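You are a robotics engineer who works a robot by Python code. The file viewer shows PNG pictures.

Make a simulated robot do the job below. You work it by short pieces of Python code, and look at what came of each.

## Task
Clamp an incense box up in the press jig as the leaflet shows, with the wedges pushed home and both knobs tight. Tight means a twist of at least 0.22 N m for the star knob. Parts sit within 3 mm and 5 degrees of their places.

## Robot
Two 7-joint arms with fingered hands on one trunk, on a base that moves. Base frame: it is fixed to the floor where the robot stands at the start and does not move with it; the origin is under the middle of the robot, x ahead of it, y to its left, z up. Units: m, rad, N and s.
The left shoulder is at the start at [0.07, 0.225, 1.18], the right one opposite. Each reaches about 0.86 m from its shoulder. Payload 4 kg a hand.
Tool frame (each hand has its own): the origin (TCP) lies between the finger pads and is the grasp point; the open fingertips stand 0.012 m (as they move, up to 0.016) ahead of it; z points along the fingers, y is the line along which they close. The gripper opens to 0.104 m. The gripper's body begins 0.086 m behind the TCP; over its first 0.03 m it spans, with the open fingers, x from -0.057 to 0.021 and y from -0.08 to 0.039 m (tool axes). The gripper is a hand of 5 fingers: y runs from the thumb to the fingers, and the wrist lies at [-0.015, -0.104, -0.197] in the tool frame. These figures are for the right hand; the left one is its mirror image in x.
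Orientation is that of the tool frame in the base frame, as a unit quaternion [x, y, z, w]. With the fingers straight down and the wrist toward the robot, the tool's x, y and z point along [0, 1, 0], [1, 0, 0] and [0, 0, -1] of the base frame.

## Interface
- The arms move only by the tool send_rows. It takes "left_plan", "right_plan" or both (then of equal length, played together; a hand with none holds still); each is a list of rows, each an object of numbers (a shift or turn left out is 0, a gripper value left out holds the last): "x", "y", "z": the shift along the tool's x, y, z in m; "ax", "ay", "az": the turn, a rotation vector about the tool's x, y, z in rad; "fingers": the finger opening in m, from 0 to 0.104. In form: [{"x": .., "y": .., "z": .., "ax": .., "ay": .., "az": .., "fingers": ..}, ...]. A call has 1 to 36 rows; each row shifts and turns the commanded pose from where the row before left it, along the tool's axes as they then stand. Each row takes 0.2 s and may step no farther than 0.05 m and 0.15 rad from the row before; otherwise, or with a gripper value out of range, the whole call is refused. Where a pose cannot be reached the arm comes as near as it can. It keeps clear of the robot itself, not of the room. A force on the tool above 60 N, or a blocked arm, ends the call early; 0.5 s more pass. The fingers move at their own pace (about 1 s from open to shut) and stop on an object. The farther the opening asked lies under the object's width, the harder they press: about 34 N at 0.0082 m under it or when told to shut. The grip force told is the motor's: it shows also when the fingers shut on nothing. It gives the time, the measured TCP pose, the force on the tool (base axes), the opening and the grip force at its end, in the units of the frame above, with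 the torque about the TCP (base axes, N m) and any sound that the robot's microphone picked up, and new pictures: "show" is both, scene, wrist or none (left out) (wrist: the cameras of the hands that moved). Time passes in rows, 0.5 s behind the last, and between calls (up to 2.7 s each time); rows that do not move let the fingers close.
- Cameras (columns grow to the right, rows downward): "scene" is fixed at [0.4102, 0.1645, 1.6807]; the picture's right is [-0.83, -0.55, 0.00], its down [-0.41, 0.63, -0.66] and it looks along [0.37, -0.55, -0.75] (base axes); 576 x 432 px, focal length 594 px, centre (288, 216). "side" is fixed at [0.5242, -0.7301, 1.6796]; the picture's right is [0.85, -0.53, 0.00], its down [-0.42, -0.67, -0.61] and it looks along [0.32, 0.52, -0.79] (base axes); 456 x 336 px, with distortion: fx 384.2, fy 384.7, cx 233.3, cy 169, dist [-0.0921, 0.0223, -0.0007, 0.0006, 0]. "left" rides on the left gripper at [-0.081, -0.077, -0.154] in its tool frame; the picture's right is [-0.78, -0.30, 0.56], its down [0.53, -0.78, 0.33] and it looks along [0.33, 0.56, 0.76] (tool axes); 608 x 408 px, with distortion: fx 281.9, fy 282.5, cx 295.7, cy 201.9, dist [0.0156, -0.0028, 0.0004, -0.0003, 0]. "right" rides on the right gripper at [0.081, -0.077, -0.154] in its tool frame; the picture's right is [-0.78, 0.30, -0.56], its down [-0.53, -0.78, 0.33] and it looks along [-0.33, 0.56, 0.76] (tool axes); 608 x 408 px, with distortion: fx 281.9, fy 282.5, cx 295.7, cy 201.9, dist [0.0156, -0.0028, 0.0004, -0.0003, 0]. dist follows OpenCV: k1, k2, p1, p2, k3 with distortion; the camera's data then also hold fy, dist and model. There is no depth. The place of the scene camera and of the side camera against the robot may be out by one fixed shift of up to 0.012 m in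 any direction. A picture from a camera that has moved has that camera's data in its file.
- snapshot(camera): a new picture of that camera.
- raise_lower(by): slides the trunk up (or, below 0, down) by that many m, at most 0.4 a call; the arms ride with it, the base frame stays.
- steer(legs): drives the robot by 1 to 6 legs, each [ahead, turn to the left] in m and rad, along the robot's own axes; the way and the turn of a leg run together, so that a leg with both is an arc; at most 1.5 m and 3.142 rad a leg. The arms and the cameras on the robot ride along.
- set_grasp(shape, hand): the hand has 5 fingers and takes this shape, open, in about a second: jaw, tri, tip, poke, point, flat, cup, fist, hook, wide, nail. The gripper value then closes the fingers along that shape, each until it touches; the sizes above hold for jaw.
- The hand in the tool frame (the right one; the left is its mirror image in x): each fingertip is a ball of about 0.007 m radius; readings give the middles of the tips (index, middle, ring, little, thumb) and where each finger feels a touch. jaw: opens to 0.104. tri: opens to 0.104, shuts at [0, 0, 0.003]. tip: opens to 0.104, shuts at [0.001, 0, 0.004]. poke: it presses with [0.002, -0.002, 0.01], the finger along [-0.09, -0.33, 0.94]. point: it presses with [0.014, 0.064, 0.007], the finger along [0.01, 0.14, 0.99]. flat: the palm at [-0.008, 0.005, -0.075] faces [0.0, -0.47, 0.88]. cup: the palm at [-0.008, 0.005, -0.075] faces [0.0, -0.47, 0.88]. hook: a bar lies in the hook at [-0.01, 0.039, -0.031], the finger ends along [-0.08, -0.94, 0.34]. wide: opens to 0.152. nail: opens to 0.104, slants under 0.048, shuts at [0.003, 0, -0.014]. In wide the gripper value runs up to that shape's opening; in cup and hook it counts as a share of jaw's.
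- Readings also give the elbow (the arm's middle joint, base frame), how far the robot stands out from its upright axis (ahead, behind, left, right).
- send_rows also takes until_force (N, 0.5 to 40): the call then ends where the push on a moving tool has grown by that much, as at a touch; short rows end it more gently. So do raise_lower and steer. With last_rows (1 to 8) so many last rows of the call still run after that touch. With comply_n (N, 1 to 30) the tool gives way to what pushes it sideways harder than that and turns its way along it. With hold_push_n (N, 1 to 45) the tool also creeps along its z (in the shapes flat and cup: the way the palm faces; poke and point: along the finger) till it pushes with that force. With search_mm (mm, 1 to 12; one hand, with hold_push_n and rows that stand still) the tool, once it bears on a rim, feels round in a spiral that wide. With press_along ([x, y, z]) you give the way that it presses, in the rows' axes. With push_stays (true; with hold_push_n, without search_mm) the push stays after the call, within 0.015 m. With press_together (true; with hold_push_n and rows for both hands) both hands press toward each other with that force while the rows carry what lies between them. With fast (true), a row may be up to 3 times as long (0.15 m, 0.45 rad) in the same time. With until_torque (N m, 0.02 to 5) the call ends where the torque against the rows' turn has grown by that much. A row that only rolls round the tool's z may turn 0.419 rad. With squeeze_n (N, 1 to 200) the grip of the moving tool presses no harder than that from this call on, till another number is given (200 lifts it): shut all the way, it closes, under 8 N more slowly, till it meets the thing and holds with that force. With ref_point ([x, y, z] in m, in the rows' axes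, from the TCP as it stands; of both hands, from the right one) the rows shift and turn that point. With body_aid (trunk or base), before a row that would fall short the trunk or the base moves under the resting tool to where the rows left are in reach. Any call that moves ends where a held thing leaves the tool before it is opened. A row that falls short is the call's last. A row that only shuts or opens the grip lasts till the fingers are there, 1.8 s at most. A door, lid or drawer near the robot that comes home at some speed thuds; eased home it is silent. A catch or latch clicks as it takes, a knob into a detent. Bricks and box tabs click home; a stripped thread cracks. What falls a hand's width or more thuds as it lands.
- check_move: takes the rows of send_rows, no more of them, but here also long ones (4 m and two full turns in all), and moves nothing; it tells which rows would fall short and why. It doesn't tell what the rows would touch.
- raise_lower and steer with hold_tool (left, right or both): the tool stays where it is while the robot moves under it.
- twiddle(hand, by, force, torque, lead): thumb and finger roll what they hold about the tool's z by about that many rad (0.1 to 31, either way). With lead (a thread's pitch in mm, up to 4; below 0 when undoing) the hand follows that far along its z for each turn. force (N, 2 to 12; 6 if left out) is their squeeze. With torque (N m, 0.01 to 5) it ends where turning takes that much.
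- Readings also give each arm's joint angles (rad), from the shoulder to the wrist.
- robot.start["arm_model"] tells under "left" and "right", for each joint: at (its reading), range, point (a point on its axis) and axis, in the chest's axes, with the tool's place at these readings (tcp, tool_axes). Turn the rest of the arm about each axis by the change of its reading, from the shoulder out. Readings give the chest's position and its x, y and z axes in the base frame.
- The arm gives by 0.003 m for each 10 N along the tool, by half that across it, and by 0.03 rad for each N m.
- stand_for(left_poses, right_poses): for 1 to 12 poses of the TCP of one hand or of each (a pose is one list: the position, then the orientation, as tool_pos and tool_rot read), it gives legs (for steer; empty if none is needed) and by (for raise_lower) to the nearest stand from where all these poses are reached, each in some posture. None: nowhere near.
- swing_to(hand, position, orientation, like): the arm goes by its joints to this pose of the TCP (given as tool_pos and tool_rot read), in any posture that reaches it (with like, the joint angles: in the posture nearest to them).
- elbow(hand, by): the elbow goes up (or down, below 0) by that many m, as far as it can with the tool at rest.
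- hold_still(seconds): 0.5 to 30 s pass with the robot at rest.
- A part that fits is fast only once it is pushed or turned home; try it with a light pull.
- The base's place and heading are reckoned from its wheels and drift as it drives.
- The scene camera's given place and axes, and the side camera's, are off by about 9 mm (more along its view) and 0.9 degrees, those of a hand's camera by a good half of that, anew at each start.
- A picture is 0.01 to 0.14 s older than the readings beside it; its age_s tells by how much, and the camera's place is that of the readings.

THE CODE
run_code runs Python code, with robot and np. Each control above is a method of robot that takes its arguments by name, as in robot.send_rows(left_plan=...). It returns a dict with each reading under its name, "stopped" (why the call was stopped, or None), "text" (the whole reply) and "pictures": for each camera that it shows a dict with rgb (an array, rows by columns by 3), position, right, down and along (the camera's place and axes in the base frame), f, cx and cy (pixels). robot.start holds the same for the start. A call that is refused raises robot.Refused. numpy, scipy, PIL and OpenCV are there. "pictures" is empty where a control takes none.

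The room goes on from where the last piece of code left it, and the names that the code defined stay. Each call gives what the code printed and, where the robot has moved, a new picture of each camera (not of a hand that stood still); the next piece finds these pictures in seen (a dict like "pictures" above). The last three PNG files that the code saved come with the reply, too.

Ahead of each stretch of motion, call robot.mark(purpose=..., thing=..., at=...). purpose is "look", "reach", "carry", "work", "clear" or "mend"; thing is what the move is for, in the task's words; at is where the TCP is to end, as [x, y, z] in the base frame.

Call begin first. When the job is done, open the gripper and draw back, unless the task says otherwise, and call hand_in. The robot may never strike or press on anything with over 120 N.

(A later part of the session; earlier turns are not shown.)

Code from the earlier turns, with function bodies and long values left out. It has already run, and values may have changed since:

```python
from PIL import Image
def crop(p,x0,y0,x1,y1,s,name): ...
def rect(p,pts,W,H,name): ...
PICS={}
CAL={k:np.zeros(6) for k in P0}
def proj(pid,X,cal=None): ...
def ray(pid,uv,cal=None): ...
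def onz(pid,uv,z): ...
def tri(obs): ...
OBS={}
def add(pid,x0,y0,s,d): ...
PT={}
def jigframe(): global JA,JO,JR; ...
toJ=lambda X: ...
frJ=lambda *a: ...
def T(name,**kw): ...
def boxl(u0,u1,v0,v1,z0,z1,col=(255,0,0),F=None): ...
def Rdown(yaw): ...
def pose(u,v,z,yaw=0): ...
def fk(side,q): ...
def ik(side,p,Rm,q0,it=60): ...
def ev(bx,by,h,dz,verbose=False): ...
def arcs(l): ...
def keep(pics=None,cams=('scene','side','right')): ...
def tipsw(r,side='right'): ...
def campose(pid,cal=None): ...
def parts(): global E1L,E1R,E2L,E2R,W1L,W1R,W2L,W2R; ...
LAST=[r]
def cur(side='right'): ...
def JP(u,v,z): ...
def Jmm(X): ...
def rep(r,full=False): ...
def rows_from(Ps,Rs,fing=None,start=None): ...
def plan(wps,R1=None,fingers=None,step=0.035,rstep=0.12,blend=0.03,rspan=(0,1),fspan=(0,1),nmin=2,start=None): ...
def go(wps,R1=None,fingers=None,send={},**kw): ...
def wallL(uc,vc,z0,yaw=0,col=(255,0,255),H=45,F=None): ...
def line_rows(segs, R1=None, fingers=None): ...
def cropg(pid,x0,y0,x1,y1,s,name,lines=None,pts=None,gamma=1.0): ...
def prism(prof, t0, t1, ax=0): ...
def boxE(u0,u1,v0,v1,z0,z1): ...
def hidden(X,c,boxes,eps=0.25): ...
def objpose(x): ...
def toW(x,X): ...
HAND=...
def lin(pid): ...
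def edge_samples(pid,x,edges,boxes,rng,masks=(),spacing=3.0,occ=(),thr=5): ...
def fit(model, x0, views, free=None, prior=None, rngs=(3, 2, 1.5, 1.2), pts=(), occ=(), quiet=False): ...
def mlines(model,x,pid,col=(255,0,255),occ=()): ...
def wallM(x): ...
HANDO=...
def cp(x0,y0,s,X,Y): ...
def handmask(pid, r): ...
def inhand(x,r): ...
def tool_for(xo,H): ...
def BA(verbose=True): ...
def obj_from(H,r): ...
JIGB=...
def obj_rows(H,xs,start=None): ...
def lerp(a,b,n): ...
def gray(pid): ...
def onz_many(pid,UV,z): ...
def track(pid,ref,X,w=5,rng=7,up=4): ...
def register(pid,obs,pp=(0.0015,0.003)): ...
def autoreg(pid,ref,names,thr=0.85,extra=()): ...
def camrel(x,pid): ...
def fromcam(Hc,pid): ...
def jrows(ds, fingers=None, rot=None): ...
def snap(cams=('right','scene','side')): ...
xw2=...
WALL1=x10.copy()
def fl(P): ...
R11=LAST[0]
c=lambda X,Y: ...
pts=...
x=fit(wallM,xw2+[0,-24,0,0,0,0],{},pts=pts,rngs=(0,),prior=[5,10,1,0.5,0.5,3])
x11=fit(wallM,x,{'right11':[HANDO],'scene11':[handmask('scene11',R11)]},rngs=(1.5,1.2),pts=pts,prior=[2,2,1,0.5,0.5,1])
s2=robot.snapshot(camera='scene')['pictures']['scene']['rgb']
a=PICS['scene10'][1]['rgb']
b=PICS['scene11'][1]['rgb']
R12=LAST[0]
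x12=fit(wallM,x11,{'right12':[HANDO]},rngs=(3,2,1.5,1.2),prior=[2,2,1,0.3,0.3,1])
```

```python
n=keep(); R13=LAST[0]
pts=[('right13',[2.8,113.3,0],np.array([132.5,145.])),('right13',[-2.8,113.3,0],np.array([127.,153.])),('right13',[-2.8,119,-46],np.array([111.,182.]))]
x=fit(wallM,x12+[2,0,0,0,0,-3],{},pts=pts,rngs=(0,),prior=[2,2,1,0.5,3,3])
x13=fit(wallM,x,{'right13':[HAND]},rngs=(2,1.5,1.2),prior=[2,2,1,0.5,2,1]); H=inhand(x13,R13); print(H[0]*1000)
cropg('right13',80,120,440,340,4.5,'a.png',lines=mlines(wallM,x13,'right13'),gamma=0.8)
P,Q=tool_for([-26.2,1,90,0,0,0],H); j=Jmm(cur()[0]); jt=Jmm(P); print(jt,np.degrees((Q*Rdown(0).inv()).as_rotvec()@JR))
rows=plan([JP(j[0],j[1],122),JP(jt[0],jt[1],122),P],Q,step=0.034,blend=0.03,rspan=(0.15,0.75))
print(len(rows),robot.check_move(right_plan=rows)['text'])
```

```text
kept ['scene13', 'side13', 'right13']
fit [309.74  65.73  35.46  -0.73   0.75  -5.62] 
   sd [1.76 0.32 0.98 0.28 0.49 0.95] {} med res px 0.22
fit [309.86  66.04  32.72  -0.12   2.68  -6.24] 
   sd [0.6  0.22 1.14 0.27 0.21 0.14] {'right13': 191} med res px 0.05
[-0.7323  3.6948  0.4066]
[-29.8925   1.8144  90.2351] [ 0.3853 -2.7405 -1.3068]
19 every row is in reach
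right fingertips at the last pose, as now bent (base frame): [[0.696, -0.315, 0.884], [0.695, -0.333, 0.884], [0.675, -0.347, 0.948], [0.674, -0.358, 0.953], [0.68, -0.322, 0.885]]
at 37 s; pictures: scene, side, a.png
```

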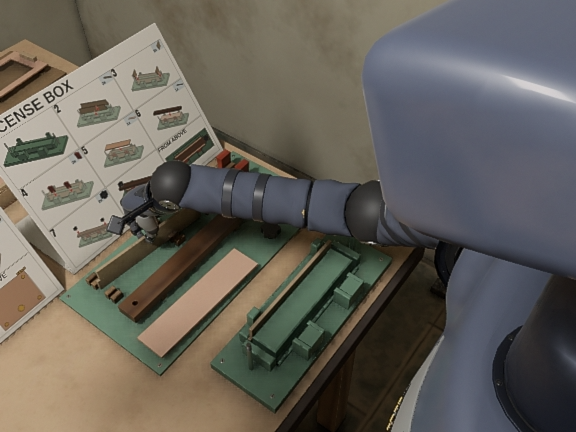

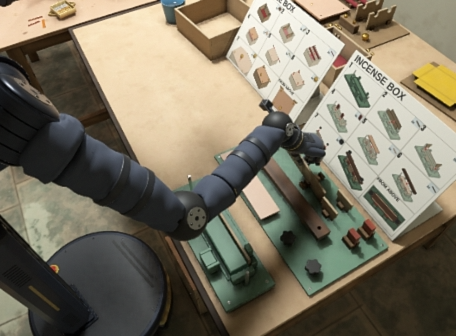

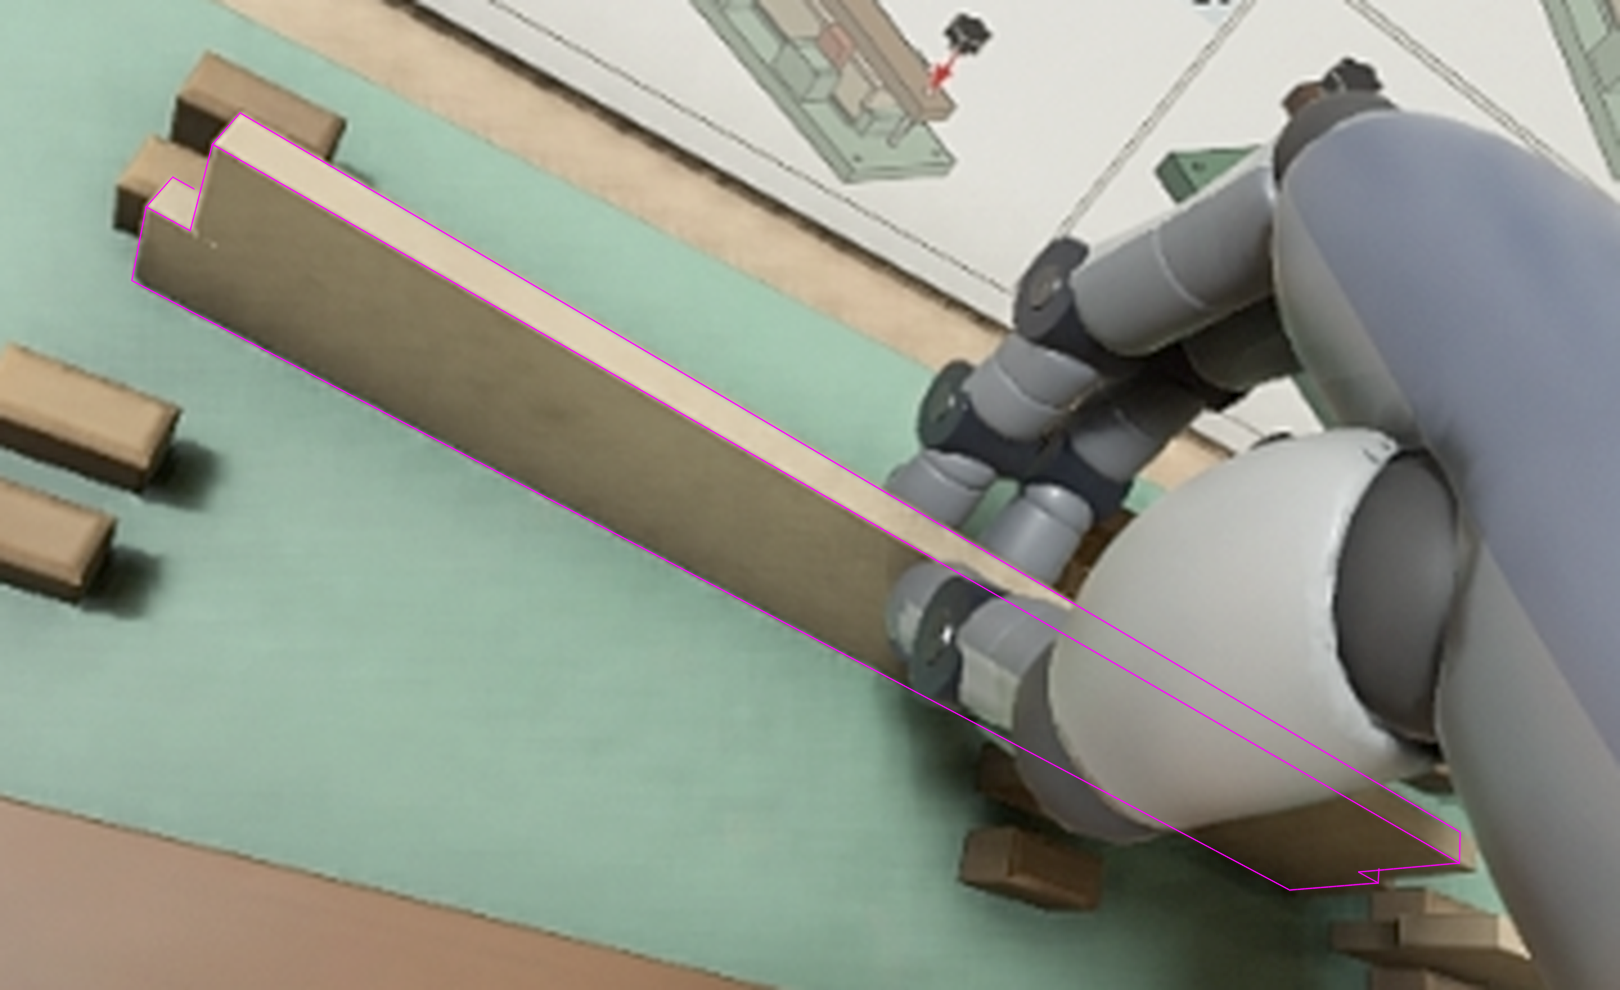

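```python
pts.append(('right13',[-2.8,-113.3,0],cp(80,120,4.5,1473,868)))
x13=fit(wallM,x13+[-1.5,0,2.5,0,0,0],{'right13':[HAND]},rngs=(1.5,1.2),prior=[2,2,1,0.5,2,1],pts=pts); H=inhand(x13,R13); print(H[0]*1000)
P,Q=tool_for([-26.2,1,92,0,0,0],H); jt=Jmm(P)
robot.mark(purpose='carry',thing='second long wall',at=fl(JP(jt[0],jt[1],43)))
r=go([JP(j[0],j[1],122),JP(jt[0],jt[1],122),P],Q,step=0.034,blend=0.03,rspan=(0.15,0.75))
```

```text
fit [308.62  65.89  35.11  -0.44   2.33  -6.39] 
   sd [0.2  0.17 0.35 0.19 0.12 0.1 ] {'right13': 206} med res px 0.08
[-1.0409  2.4925 -1.9937]
t 40.8 stopped: None | TCP(J) [-30.3  -0.5  88. ] rot(J)deg [ 0.69 -2.42 -1.38] F(J) [-0.6 -0.6 -0.4] T [ 0.02  -0.009  0.   ] open 0.0072 gripF 20.1
    right_fingertips: [[0.0073, 0.0088, 0.0026], [-0.0102, 0.0077, 0.0033], [-0.0252, -0.005, -0.0662], [-0.0376, -0.0054, -0.0709], [-0.0004, -0.0059, 0.0009]]
    right_touch: [[0.0076, 0.0043, 0.0032], [-0.0102, 0.0039, 0.0024], -, -, [0.0003, -0.0008, 0.0022]]
    right_joint angles: [-0.93, 0.77, 0.216, 2.421, 0.084, -0.953, 0.944]
    right_elbow: [0.3239, -0.5125, 1.1348]
    right joints allow a turn about the tool's z of: [1.745, -0.524]
    trunk travel left (down, up): [-0.788, 0.152]
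at 41 s; pictures: scene, right, side
```

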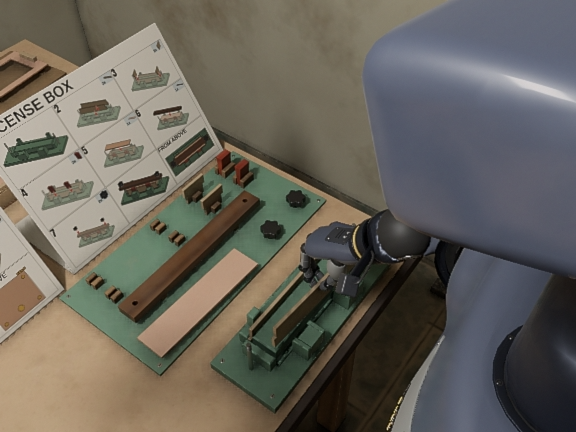

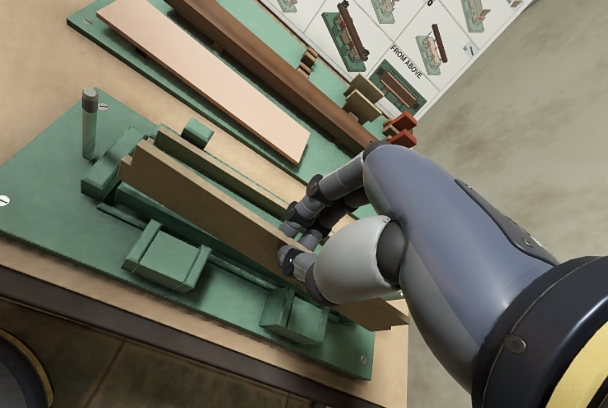

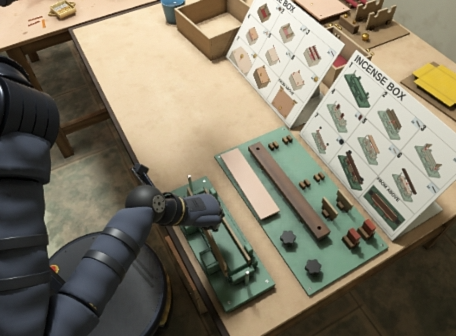

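```python
n=keep(); R14=LAST[0]
cropg('right14',0,70,230,300,7,'a.png',pts=list(PT.values()),gamma=0.7)
cropg('right14',200,220,430,400,7,'b.png',pts=list(PT.values()),gamma=0.6)
cropg('scene14',235,260,365,380,11,'c.png',gamma=0.7)
```

```text
kept ['scene14', 'side14', 'right14']
at 41 s; pictures: a.png, b.png, c.png
```

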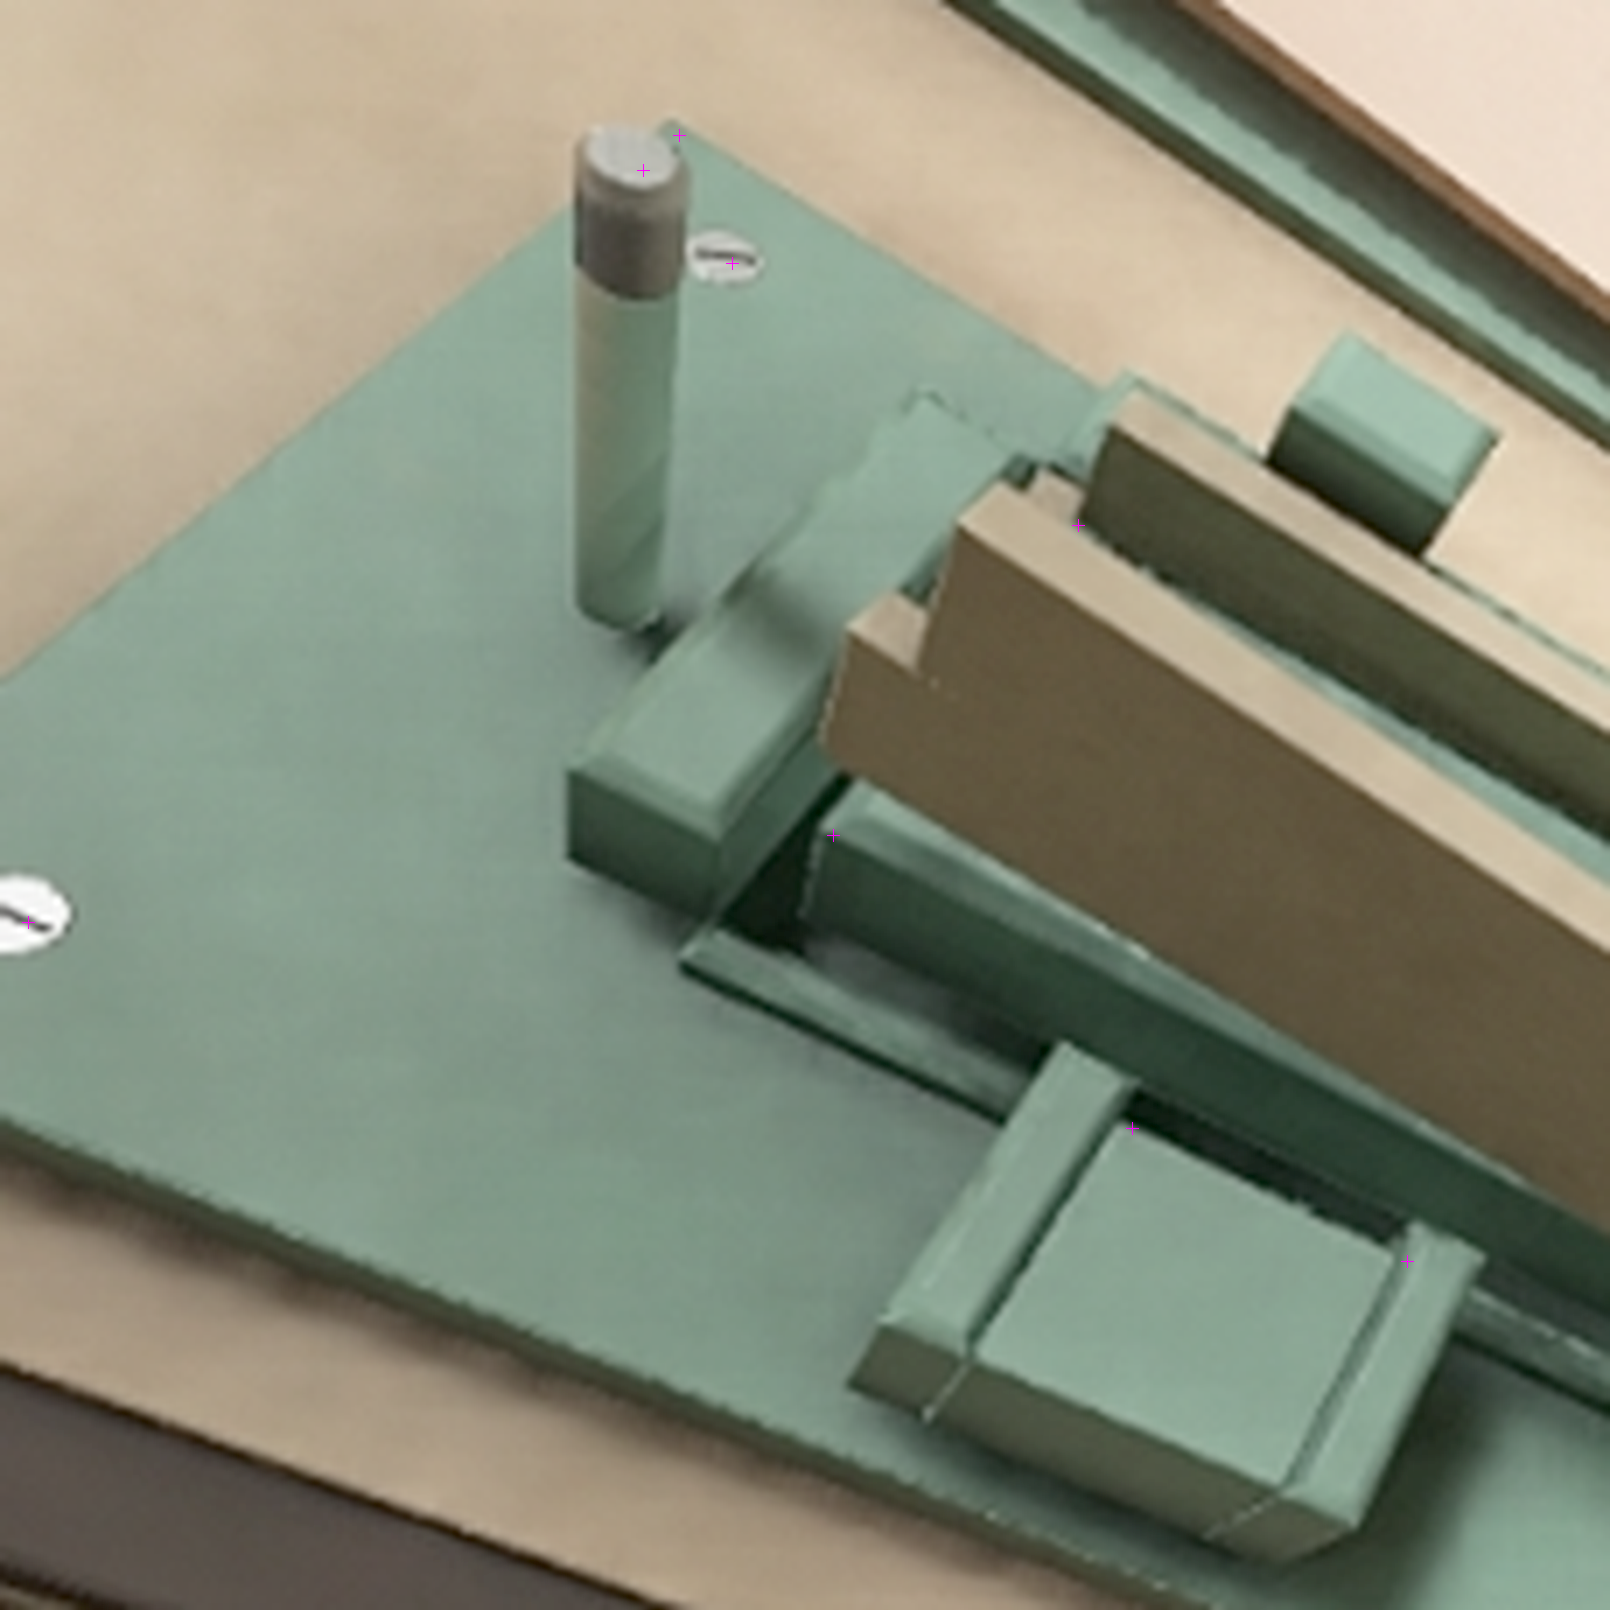

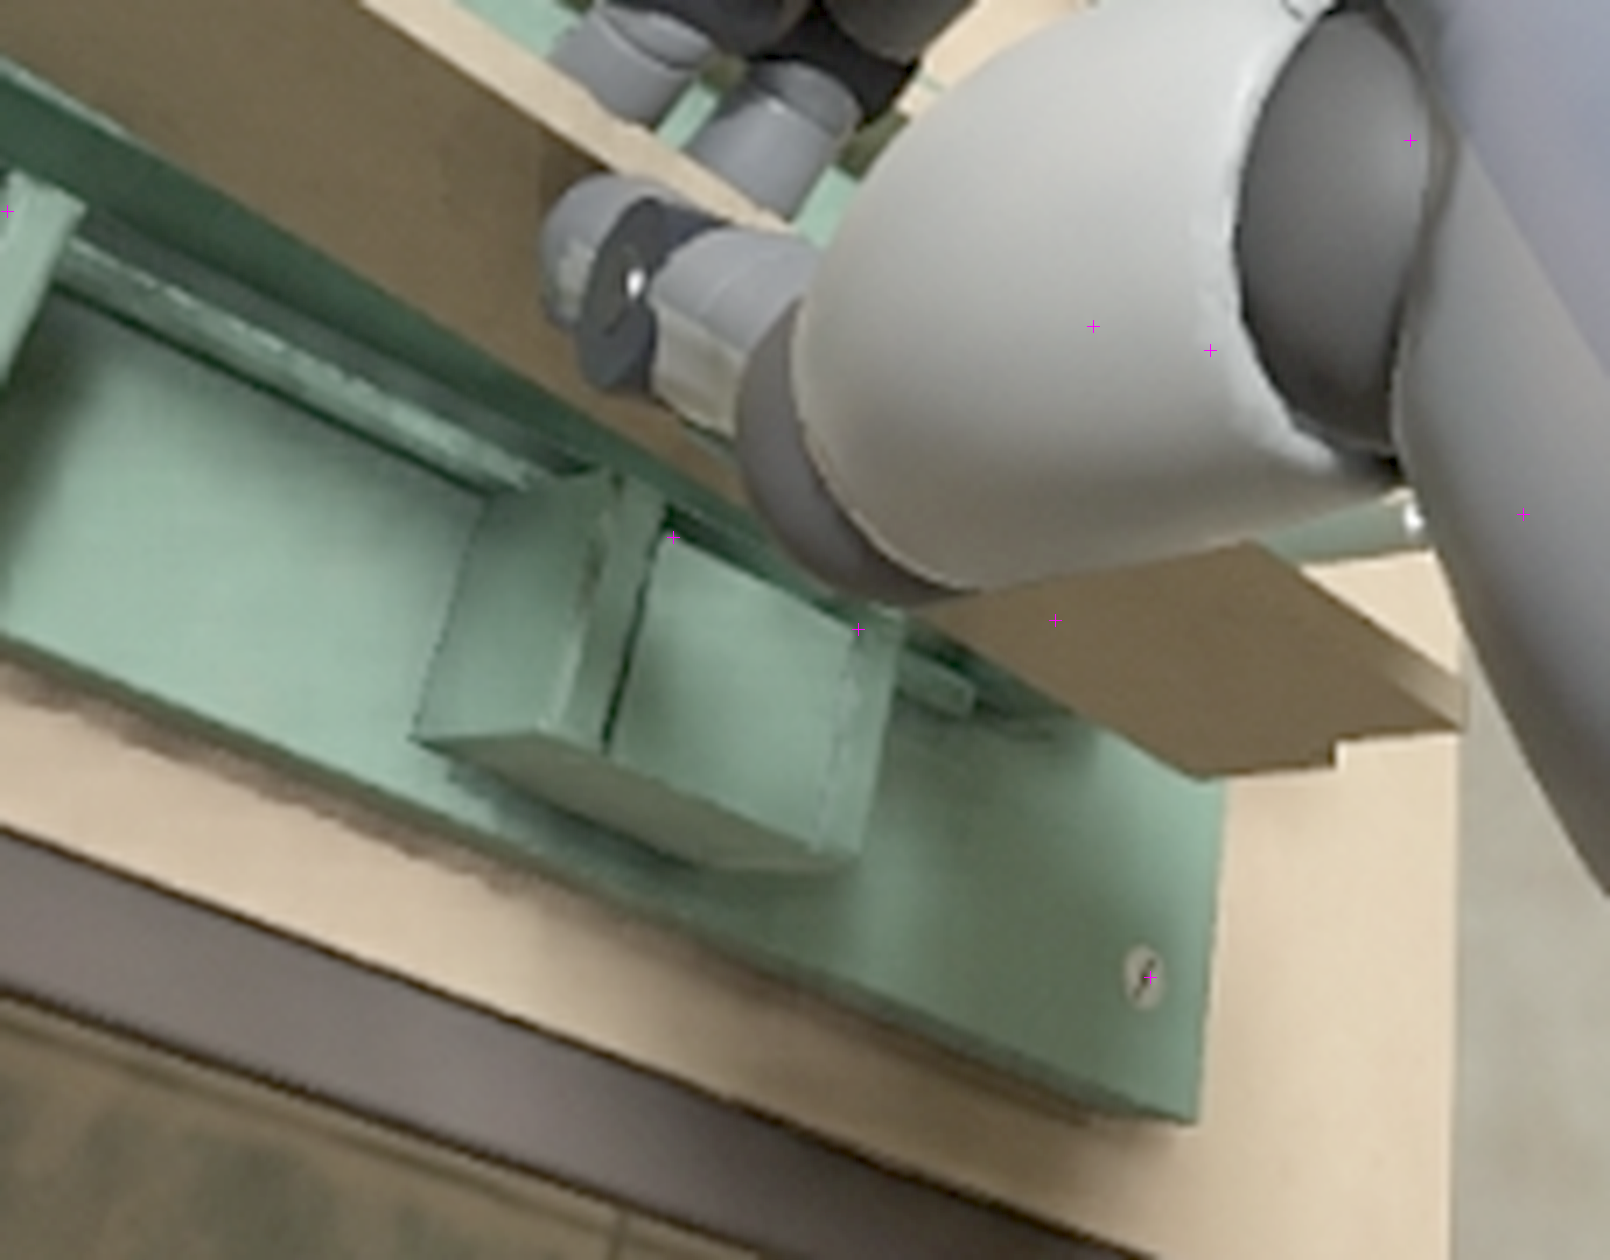

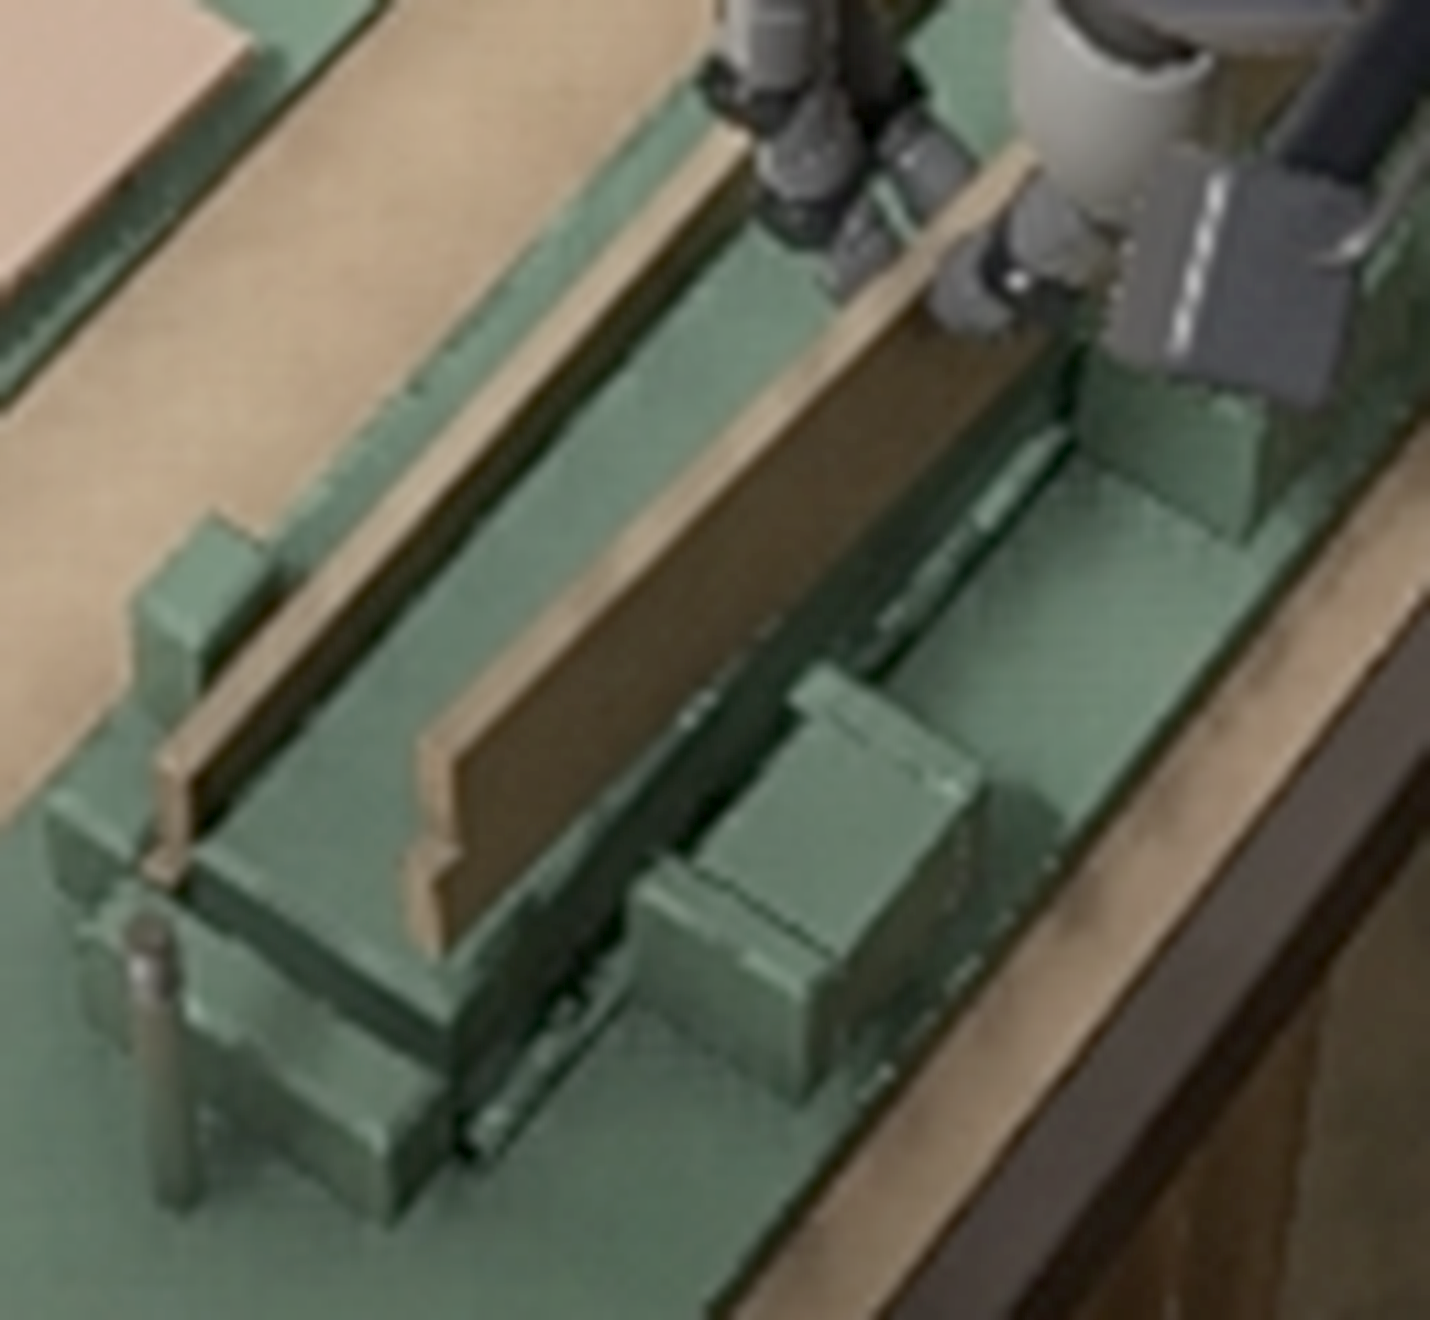

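```python
add('right14',0,70,7,dict(SL=(632,156),J1=(724,257),J2=(17,914),PFL=(671,120),C2=(821,828),BLL=(1120,1120),BLR=(1397,1252)))
add('right14',200,220,7,dict(J4=(1143,977),BRL=(664,533),BRR=(852,625)))
add('right11',60,130,4.3,dict(T1=(193,95),HL=(103,984)))
BA(False)
for k in['SL','SR','C1','C2','C3','C4','BLL','BLR','BRL','BRR','J1','J2','J3','J4','HL','HR']: print(k,np.round(Jmm(PT[k]),1),{p:round(float(np.linalg.norm(proj(p,PT[k])[0]-OBS[k][p])),1) for p in OBS[k]})
print(CAL['right'],CAL['right14'])
ca=lambda X,Y:cp(0,70,7,X,Y); cb=lambda X,Y:cp(200,220,7,X,Y)
pts=[('right14',[2.8,113.3,0],ca(1003,481)),('right14',[-2.8,113.3,0],ca(958,521)),('right14',[-2.8,119,-23],ca(847,628)),('right14',[-2.8,119,-46],ca(821,748)),('right14',[-2.8,-113.3,0],cb(1464,730)),('right14',[-2.8,-119,-23],cb(1337,766)),('right14',[-2.8,-119,-46],cb(1200,780))]
x=fit(wallM,[-26,1,91,0,0,0],{},pts=pts,rngs=(0,),prior=[3,3,3,3,5,3])
x14=fit(wallM,x,{'right14':[HAND],'scene14':[handmask('scene14',R14)],'side14':[handmask('side14',R14)]},rngs=(1.5,1.2),prior=[2,2,2,1,2,1],pts=pts,occ=JIGB)
print('stop corner',Jmm(onz('right14',ca(720,838),JP(0,0,21)[2])),Jmm(onz('right14',ca(712,925),JP(0,0,0)[2])),'cheek',Jmm(onz('right14',ca(1140,1083),JP(0,0,33)[2])),Jmm(onz('right14',ca(1485,1255),JP(0,0,33)[2])),'rail',Jmm(onz('right14',ca(712,930),JP(0,0,3)[2])),Jmm(onz('right14',ca(682,965),JP(0,0,3)[2])))
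cropg('right14',90,110,420,350,5,'a.png',lines=mlines(wallM,x14,'right14')+mlines(wallM,WALL1,'right14',(255,255,0),occ=JIGB),gamma=0.8)
```

```text
JO [ 0.7171 -0.3233  0.7986] JA -2.217447677661112 cost 92.57810353732174
SL [ -0.1 148.2  75.4] {'scene0': 0.2, 'side0': 0.3, 'right0': 0.6, 'left0': 0.3, 'right1': 0.1, 'right14': 0.1}
SR [   0.1 -148.2   75.4] {'scene0': 0.5, 'side0': 0.3, 'right6': 0.3}
C1 [ 23.5 114.5  24.9] {'right6': 0.3, 'right1': 0.3, 'right0': 0.3, 'scene0': 0.3, 'left0': 1.7}
C2 [-23.5 114.2  25. ] {'right6': 0.1, 'right1': 0.2, 'right0': 0.2, 'scene0': 0.3, 'side0': 0.3, 'left0': 0.4, 'right14': 0.1}
C3 [  22.3 -113.6   25. ] {'right1': 0.1, 'right0': 0.3, 'side0': 0.5}
C4 [ -23.2 -113.9   25.1] {'right6': 0.3, 'scene0': 0.2, 'side0': 0.6}
BLL [-40.   75.5  33.7] {'right6': 0.2, 'right1': 0.2, 'right0': 0.1, 'scene0': 0.4, 'side0': 0.4, 'right14': 0.1}
BLR [-39.9  45.2  33.7] {'right6': 0.1, 'right1': 0.4, 'right0': 0.2, 'scene0': 0.4, 'side0': 0.7, 'right14': 0.2}
BRL [-39.9 -44.3  33.6] {'right6': 0.4, 'right0': 0.5, 'scene0': 0.7, 'side0': 0.4, 'right14': 0.1}
BRR [-39.8 -74.2  33.6] {'right6': 0.3, 'right0': 0.5, 'side0': 0.3, 'right14': 0.1}
J1 [ 45.9 165.3   0. ] {'scene0': 0.3, 'side0': 0.1, 'left0': 0.5, 'right1': 0.2, 'right6': 0.2, 'right14': 0.3}
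J2 [-55.8 164.9  -0. ] {'scene0': 0.2, 'side0': 0.2, 'right0': 0.2, 'left0': 0.2, 'right14': 0.1}
J3 [  45.9 -163.7   -0. ] {'scene0': 0.2, 'side0': 0.2, 'right1': 0.3}
J4 [ -55.9 -164.4   -0. ] {'scene0': 0.1, 'side0': 0.1, 'right0': 0.2, 'right6': 0.1, 'right14': 0.1}
HL [227.7 178.3  20.1] {'scene0': 0.1, 'side0': 0.2, 'right0': 0.2, 'left0': 0.1, 'right1': 0.3, 'right11': 0.0}
HR [ 227.4 -117.1   20.1] {'scene0': 0.1, 'side0': 0.1, 'right0': 0.1, 'right1': 0.2, 'right6': 0.2}
[ 0.0009  0.0007 -0.0039 -0.0163  0.0033  0.0036] [ 0.0004  0.0005  0.0003 -0.0001  0.0005 -0.0013]
fit [-28.98  -3.22  91.4   -0.67   2.36  -4.33] 
   sd [0.32 0.3  0.44 0.27 0.37 0.16] {} med res px 0.21
fit [-28.57  -2.87  90.33  -0.99   2.96  -4.59] 
   sd [0.14 0.15 0.22 0.14 0.1  0.08] {'right14': 208, 'scene14': 54, 'side14': 32} med res px 0.12
stop corner [-27.6923 121.3001  21.    ] [-28.6071 120.4562   0.    ] cheek [-35.5124  75.8433  33.    ] [-35.5062  36.5928  33.    ] rail [-30.143  119.6499   3.    ] [-34.8731 119.7378   3.    ]
at 41 s; pictures: a.png
```

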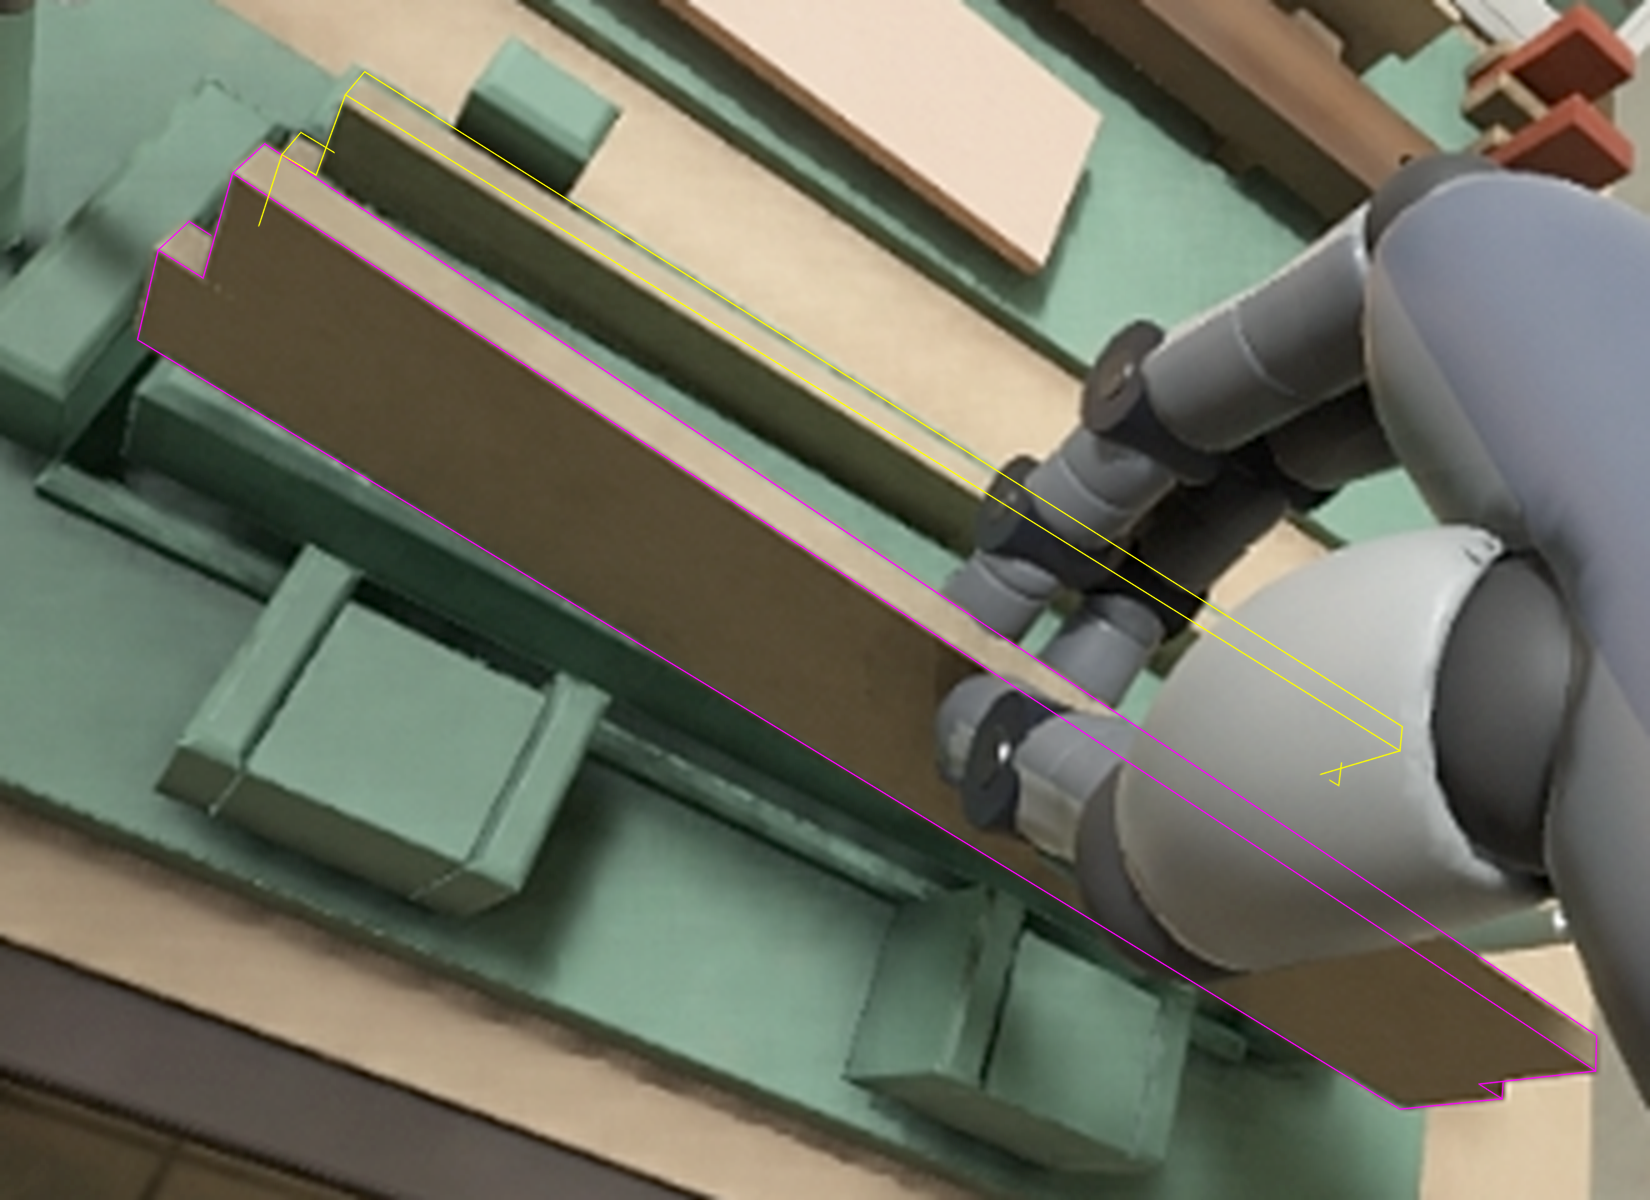

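```python
H=inhand(x14,R14)
xs=lerp(x14,[-28.3,0.8,86,0,0,0],3)+lerp([-28.3,0.8,86,0,0,0],[-28.3,0.8,77,0,0,0],2)
r=rep(robot.send_rows(right_plan=obj_rows(H,xs)))
```

```text
t 42.2 stopped: None | TCP(J) [-29.3   3.2  73.7] rot(J)deg [ 1.73 -5.48  3.51] F(J) [-1.1 -0.5 -1.1] T [-0.029 -0.031  0.02 ] open 0.0074 gripF 19.9
    right_fingertips: [[0.0073, 0.0088, 0.0026], [-0.0102, 0.0077, 0.0033], [-0.0252, -0.005, -0.0662], [-0.0376, -0.0054, -0.0709], [-0.0004, -0.0059, 0.0009]]
    right_touch: [[0.0076, 0.0041, 0.0029], [-0.0099, 0.0029, 0.0022], -, -, [0.0006, -0.0015, 0.0008]]
    right_joint angles: [-0.96, 0.759, 0.192, 2.361, 0.028, -0.784, 0.92]
    right_elbow: [0.3183, -0.513, 1.1411]
    right joints allow a turn about the tool's z of: [1.92, -0.524]
    trunk travel left (down, up): [-0.788, 0.152]
at 42 s; pictures: scene, right, side
```

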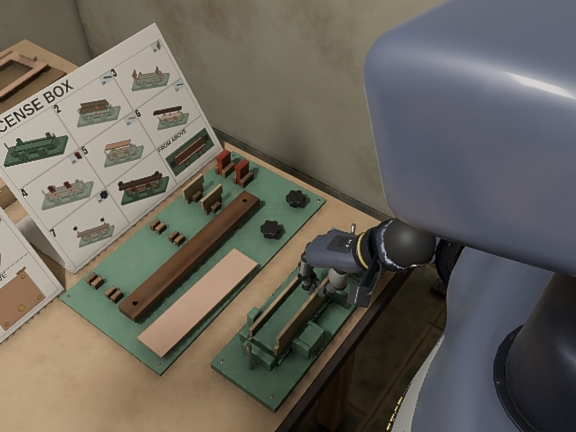

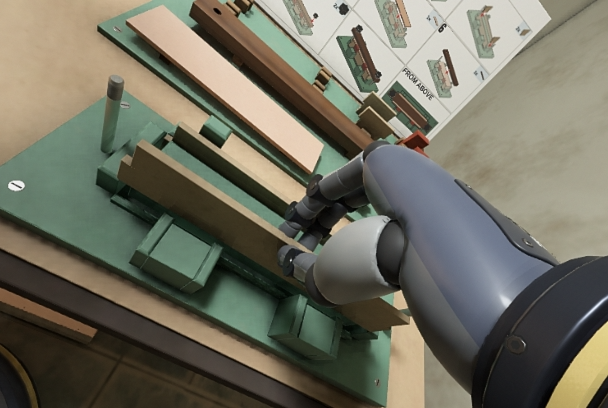

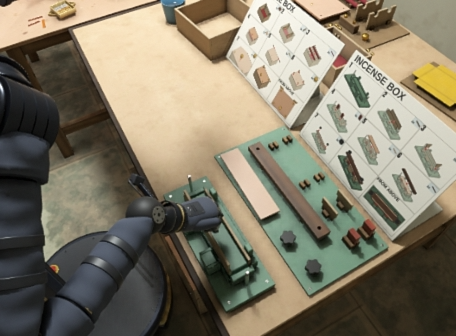

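```python
n=keep(); R15=LAST[0]
autoreg('right15','right14',['SL','J2','J4','BLL','BLR','BRL','BRR','T2'])
x0=fromcam(camrel(x14,'right14'),'right15'); print(x0)
x15=fit(wallM,x0,{'right15':[HAND],'scene15':[handmask('scene15',R15)],'side15':[handmask('side15',R15)]},rngs=(2.5,1.5,1.2),prior=[1,1,1,1,2,2],occ=JIGB)
for s in(1,-1): print(Jmm(toW(x15,[[0,s*119,-46]])))
cropg('right15',90,110,420,350,5,'a.png',lines=mlines(wallM,x15,'right15',occ=JIGB),pts=list(PT.values()),gamma=0.7)
```

```text
kept ['scene15', 'side15', 'right15']
[('SL', 0.94), ('BLL', 0.94), ('BLR', 0.9), ('BRL', 0.89), ('BRR', 0.91), ('T2', 0.9)]
reg right15 shift(J,mm) [-0.3 -0.4  0.3] rot mrad [-1.   1.  -3.5] res [0.2 0.2 0.6 0.7 3.4 0.2]
[-28.0319   1.6545  76.7942  -0.1201  -0.1161   0.1665]
fit [-28.26   1.29  77.15   0.09   0.17   0.36] 
   sd [0.12 0.16 0.18 0.12 0.09 0.07] {'right15': 206, 'scene15': 48, 'side15': 28} med res px 0.06
[[-29.1521 120.3578  31.3357]]
[[ -27.6414 -117.6371   30.9736]]
at 42 s; pictures: a.png
```

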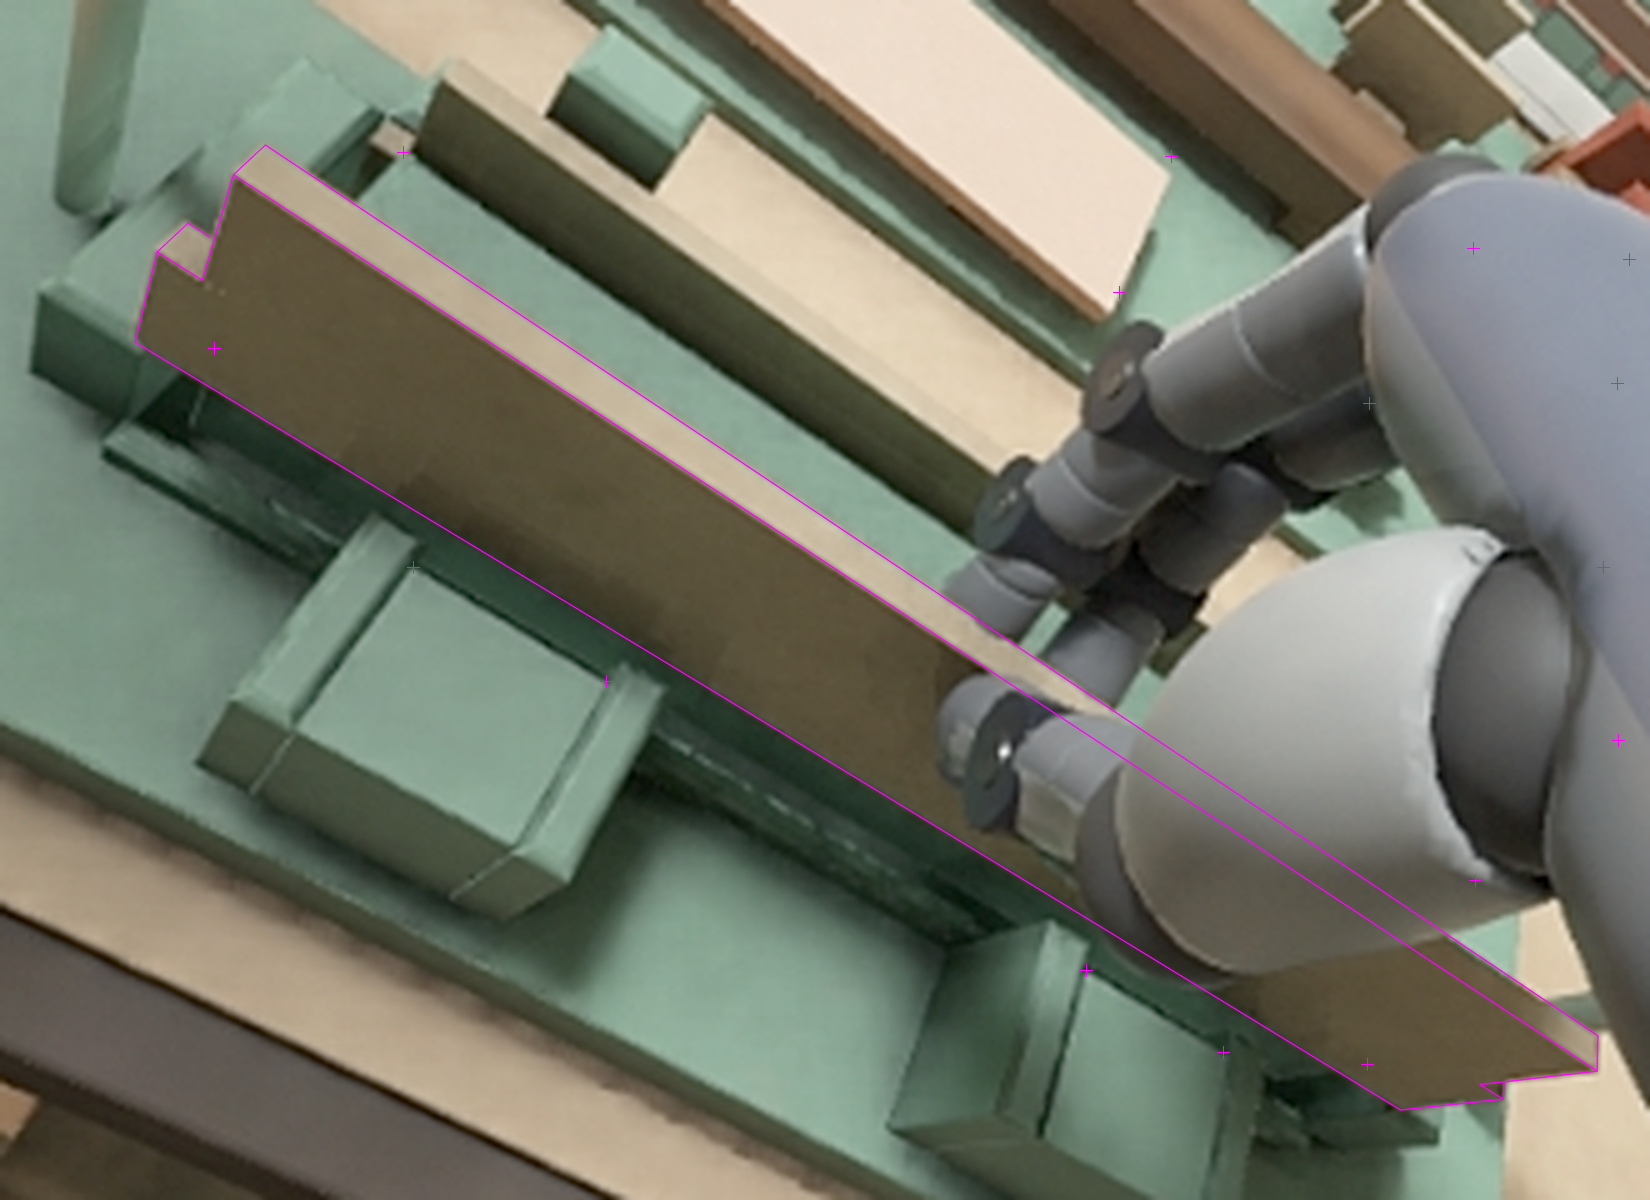

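```python
H=inhand(x15,R15)
A=[-28.0,0.6,73,0,0,0];B=[-27.8,0.6,65,0,0,0];C=[-26.3,0.6,56,0,0,0];D=[-26.3,0.6,48,0,0,0];E=[-26.3,0.6,41,0,0,0]
xs=lerp(x15,A,2)+lerp(A,B,4)+lerp(B,C,4)+lerp(C,D,4)+lerp(D,E,7)
r=rep(robot.send_rows(right_plan=obj_rows(H,xs),until_force=5))
print(obj_from(H,r))
```

```text
t 45.0 stopped: stopped in row 11 (right hand): the force on the tool changed by as much as was asked; the commanded pose now lies on the row's line, as far along as the tool got | TCP(J) [-27.3   4.5  55.9] rot(J)deg [ 1.73 -5.48  3.51] F(J) [0.2 2.4 1. ] T [-0.06   0.008 -0.02 ] open 0.0074 gripF 20.0
    right_fingertips: [[0.0068, 0.0083, 0.0029], [-0.0097, 0.0079, 0.0012], [-0.0252, -0.005, -0.0662], [-0.0376, -0.0054, -0.0709], [-0.0004, -0.0071, 0.0012]]
    right_touch: [[0.0073, 0.0034, 0.0021], [-0.0103, 0.0028, 0.0022], -, -, [0.0009, -0.0017, 0.0027]]
    right_joint angles: [-0.92, 0.733, 0.147, 2.304, 0.002, -0.752, 0.908]
    right_elbow: [0.3204, -0.5061, 1.1301]
    right joints allow a turn about the tool's z of: [1.745, -0.698]
    trunk travel left (down, up): [-0.789, 0.151]
    stopped in row 11 (right hand): the force on the tool changed by as much as was asked; the commanded pose now lies on the row's line, as far along as the tool got
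[-26.2079   2.5716  59.3544   0.0866   0.1702   0.3638]
at 45 s; pictures: scene, right, side
```

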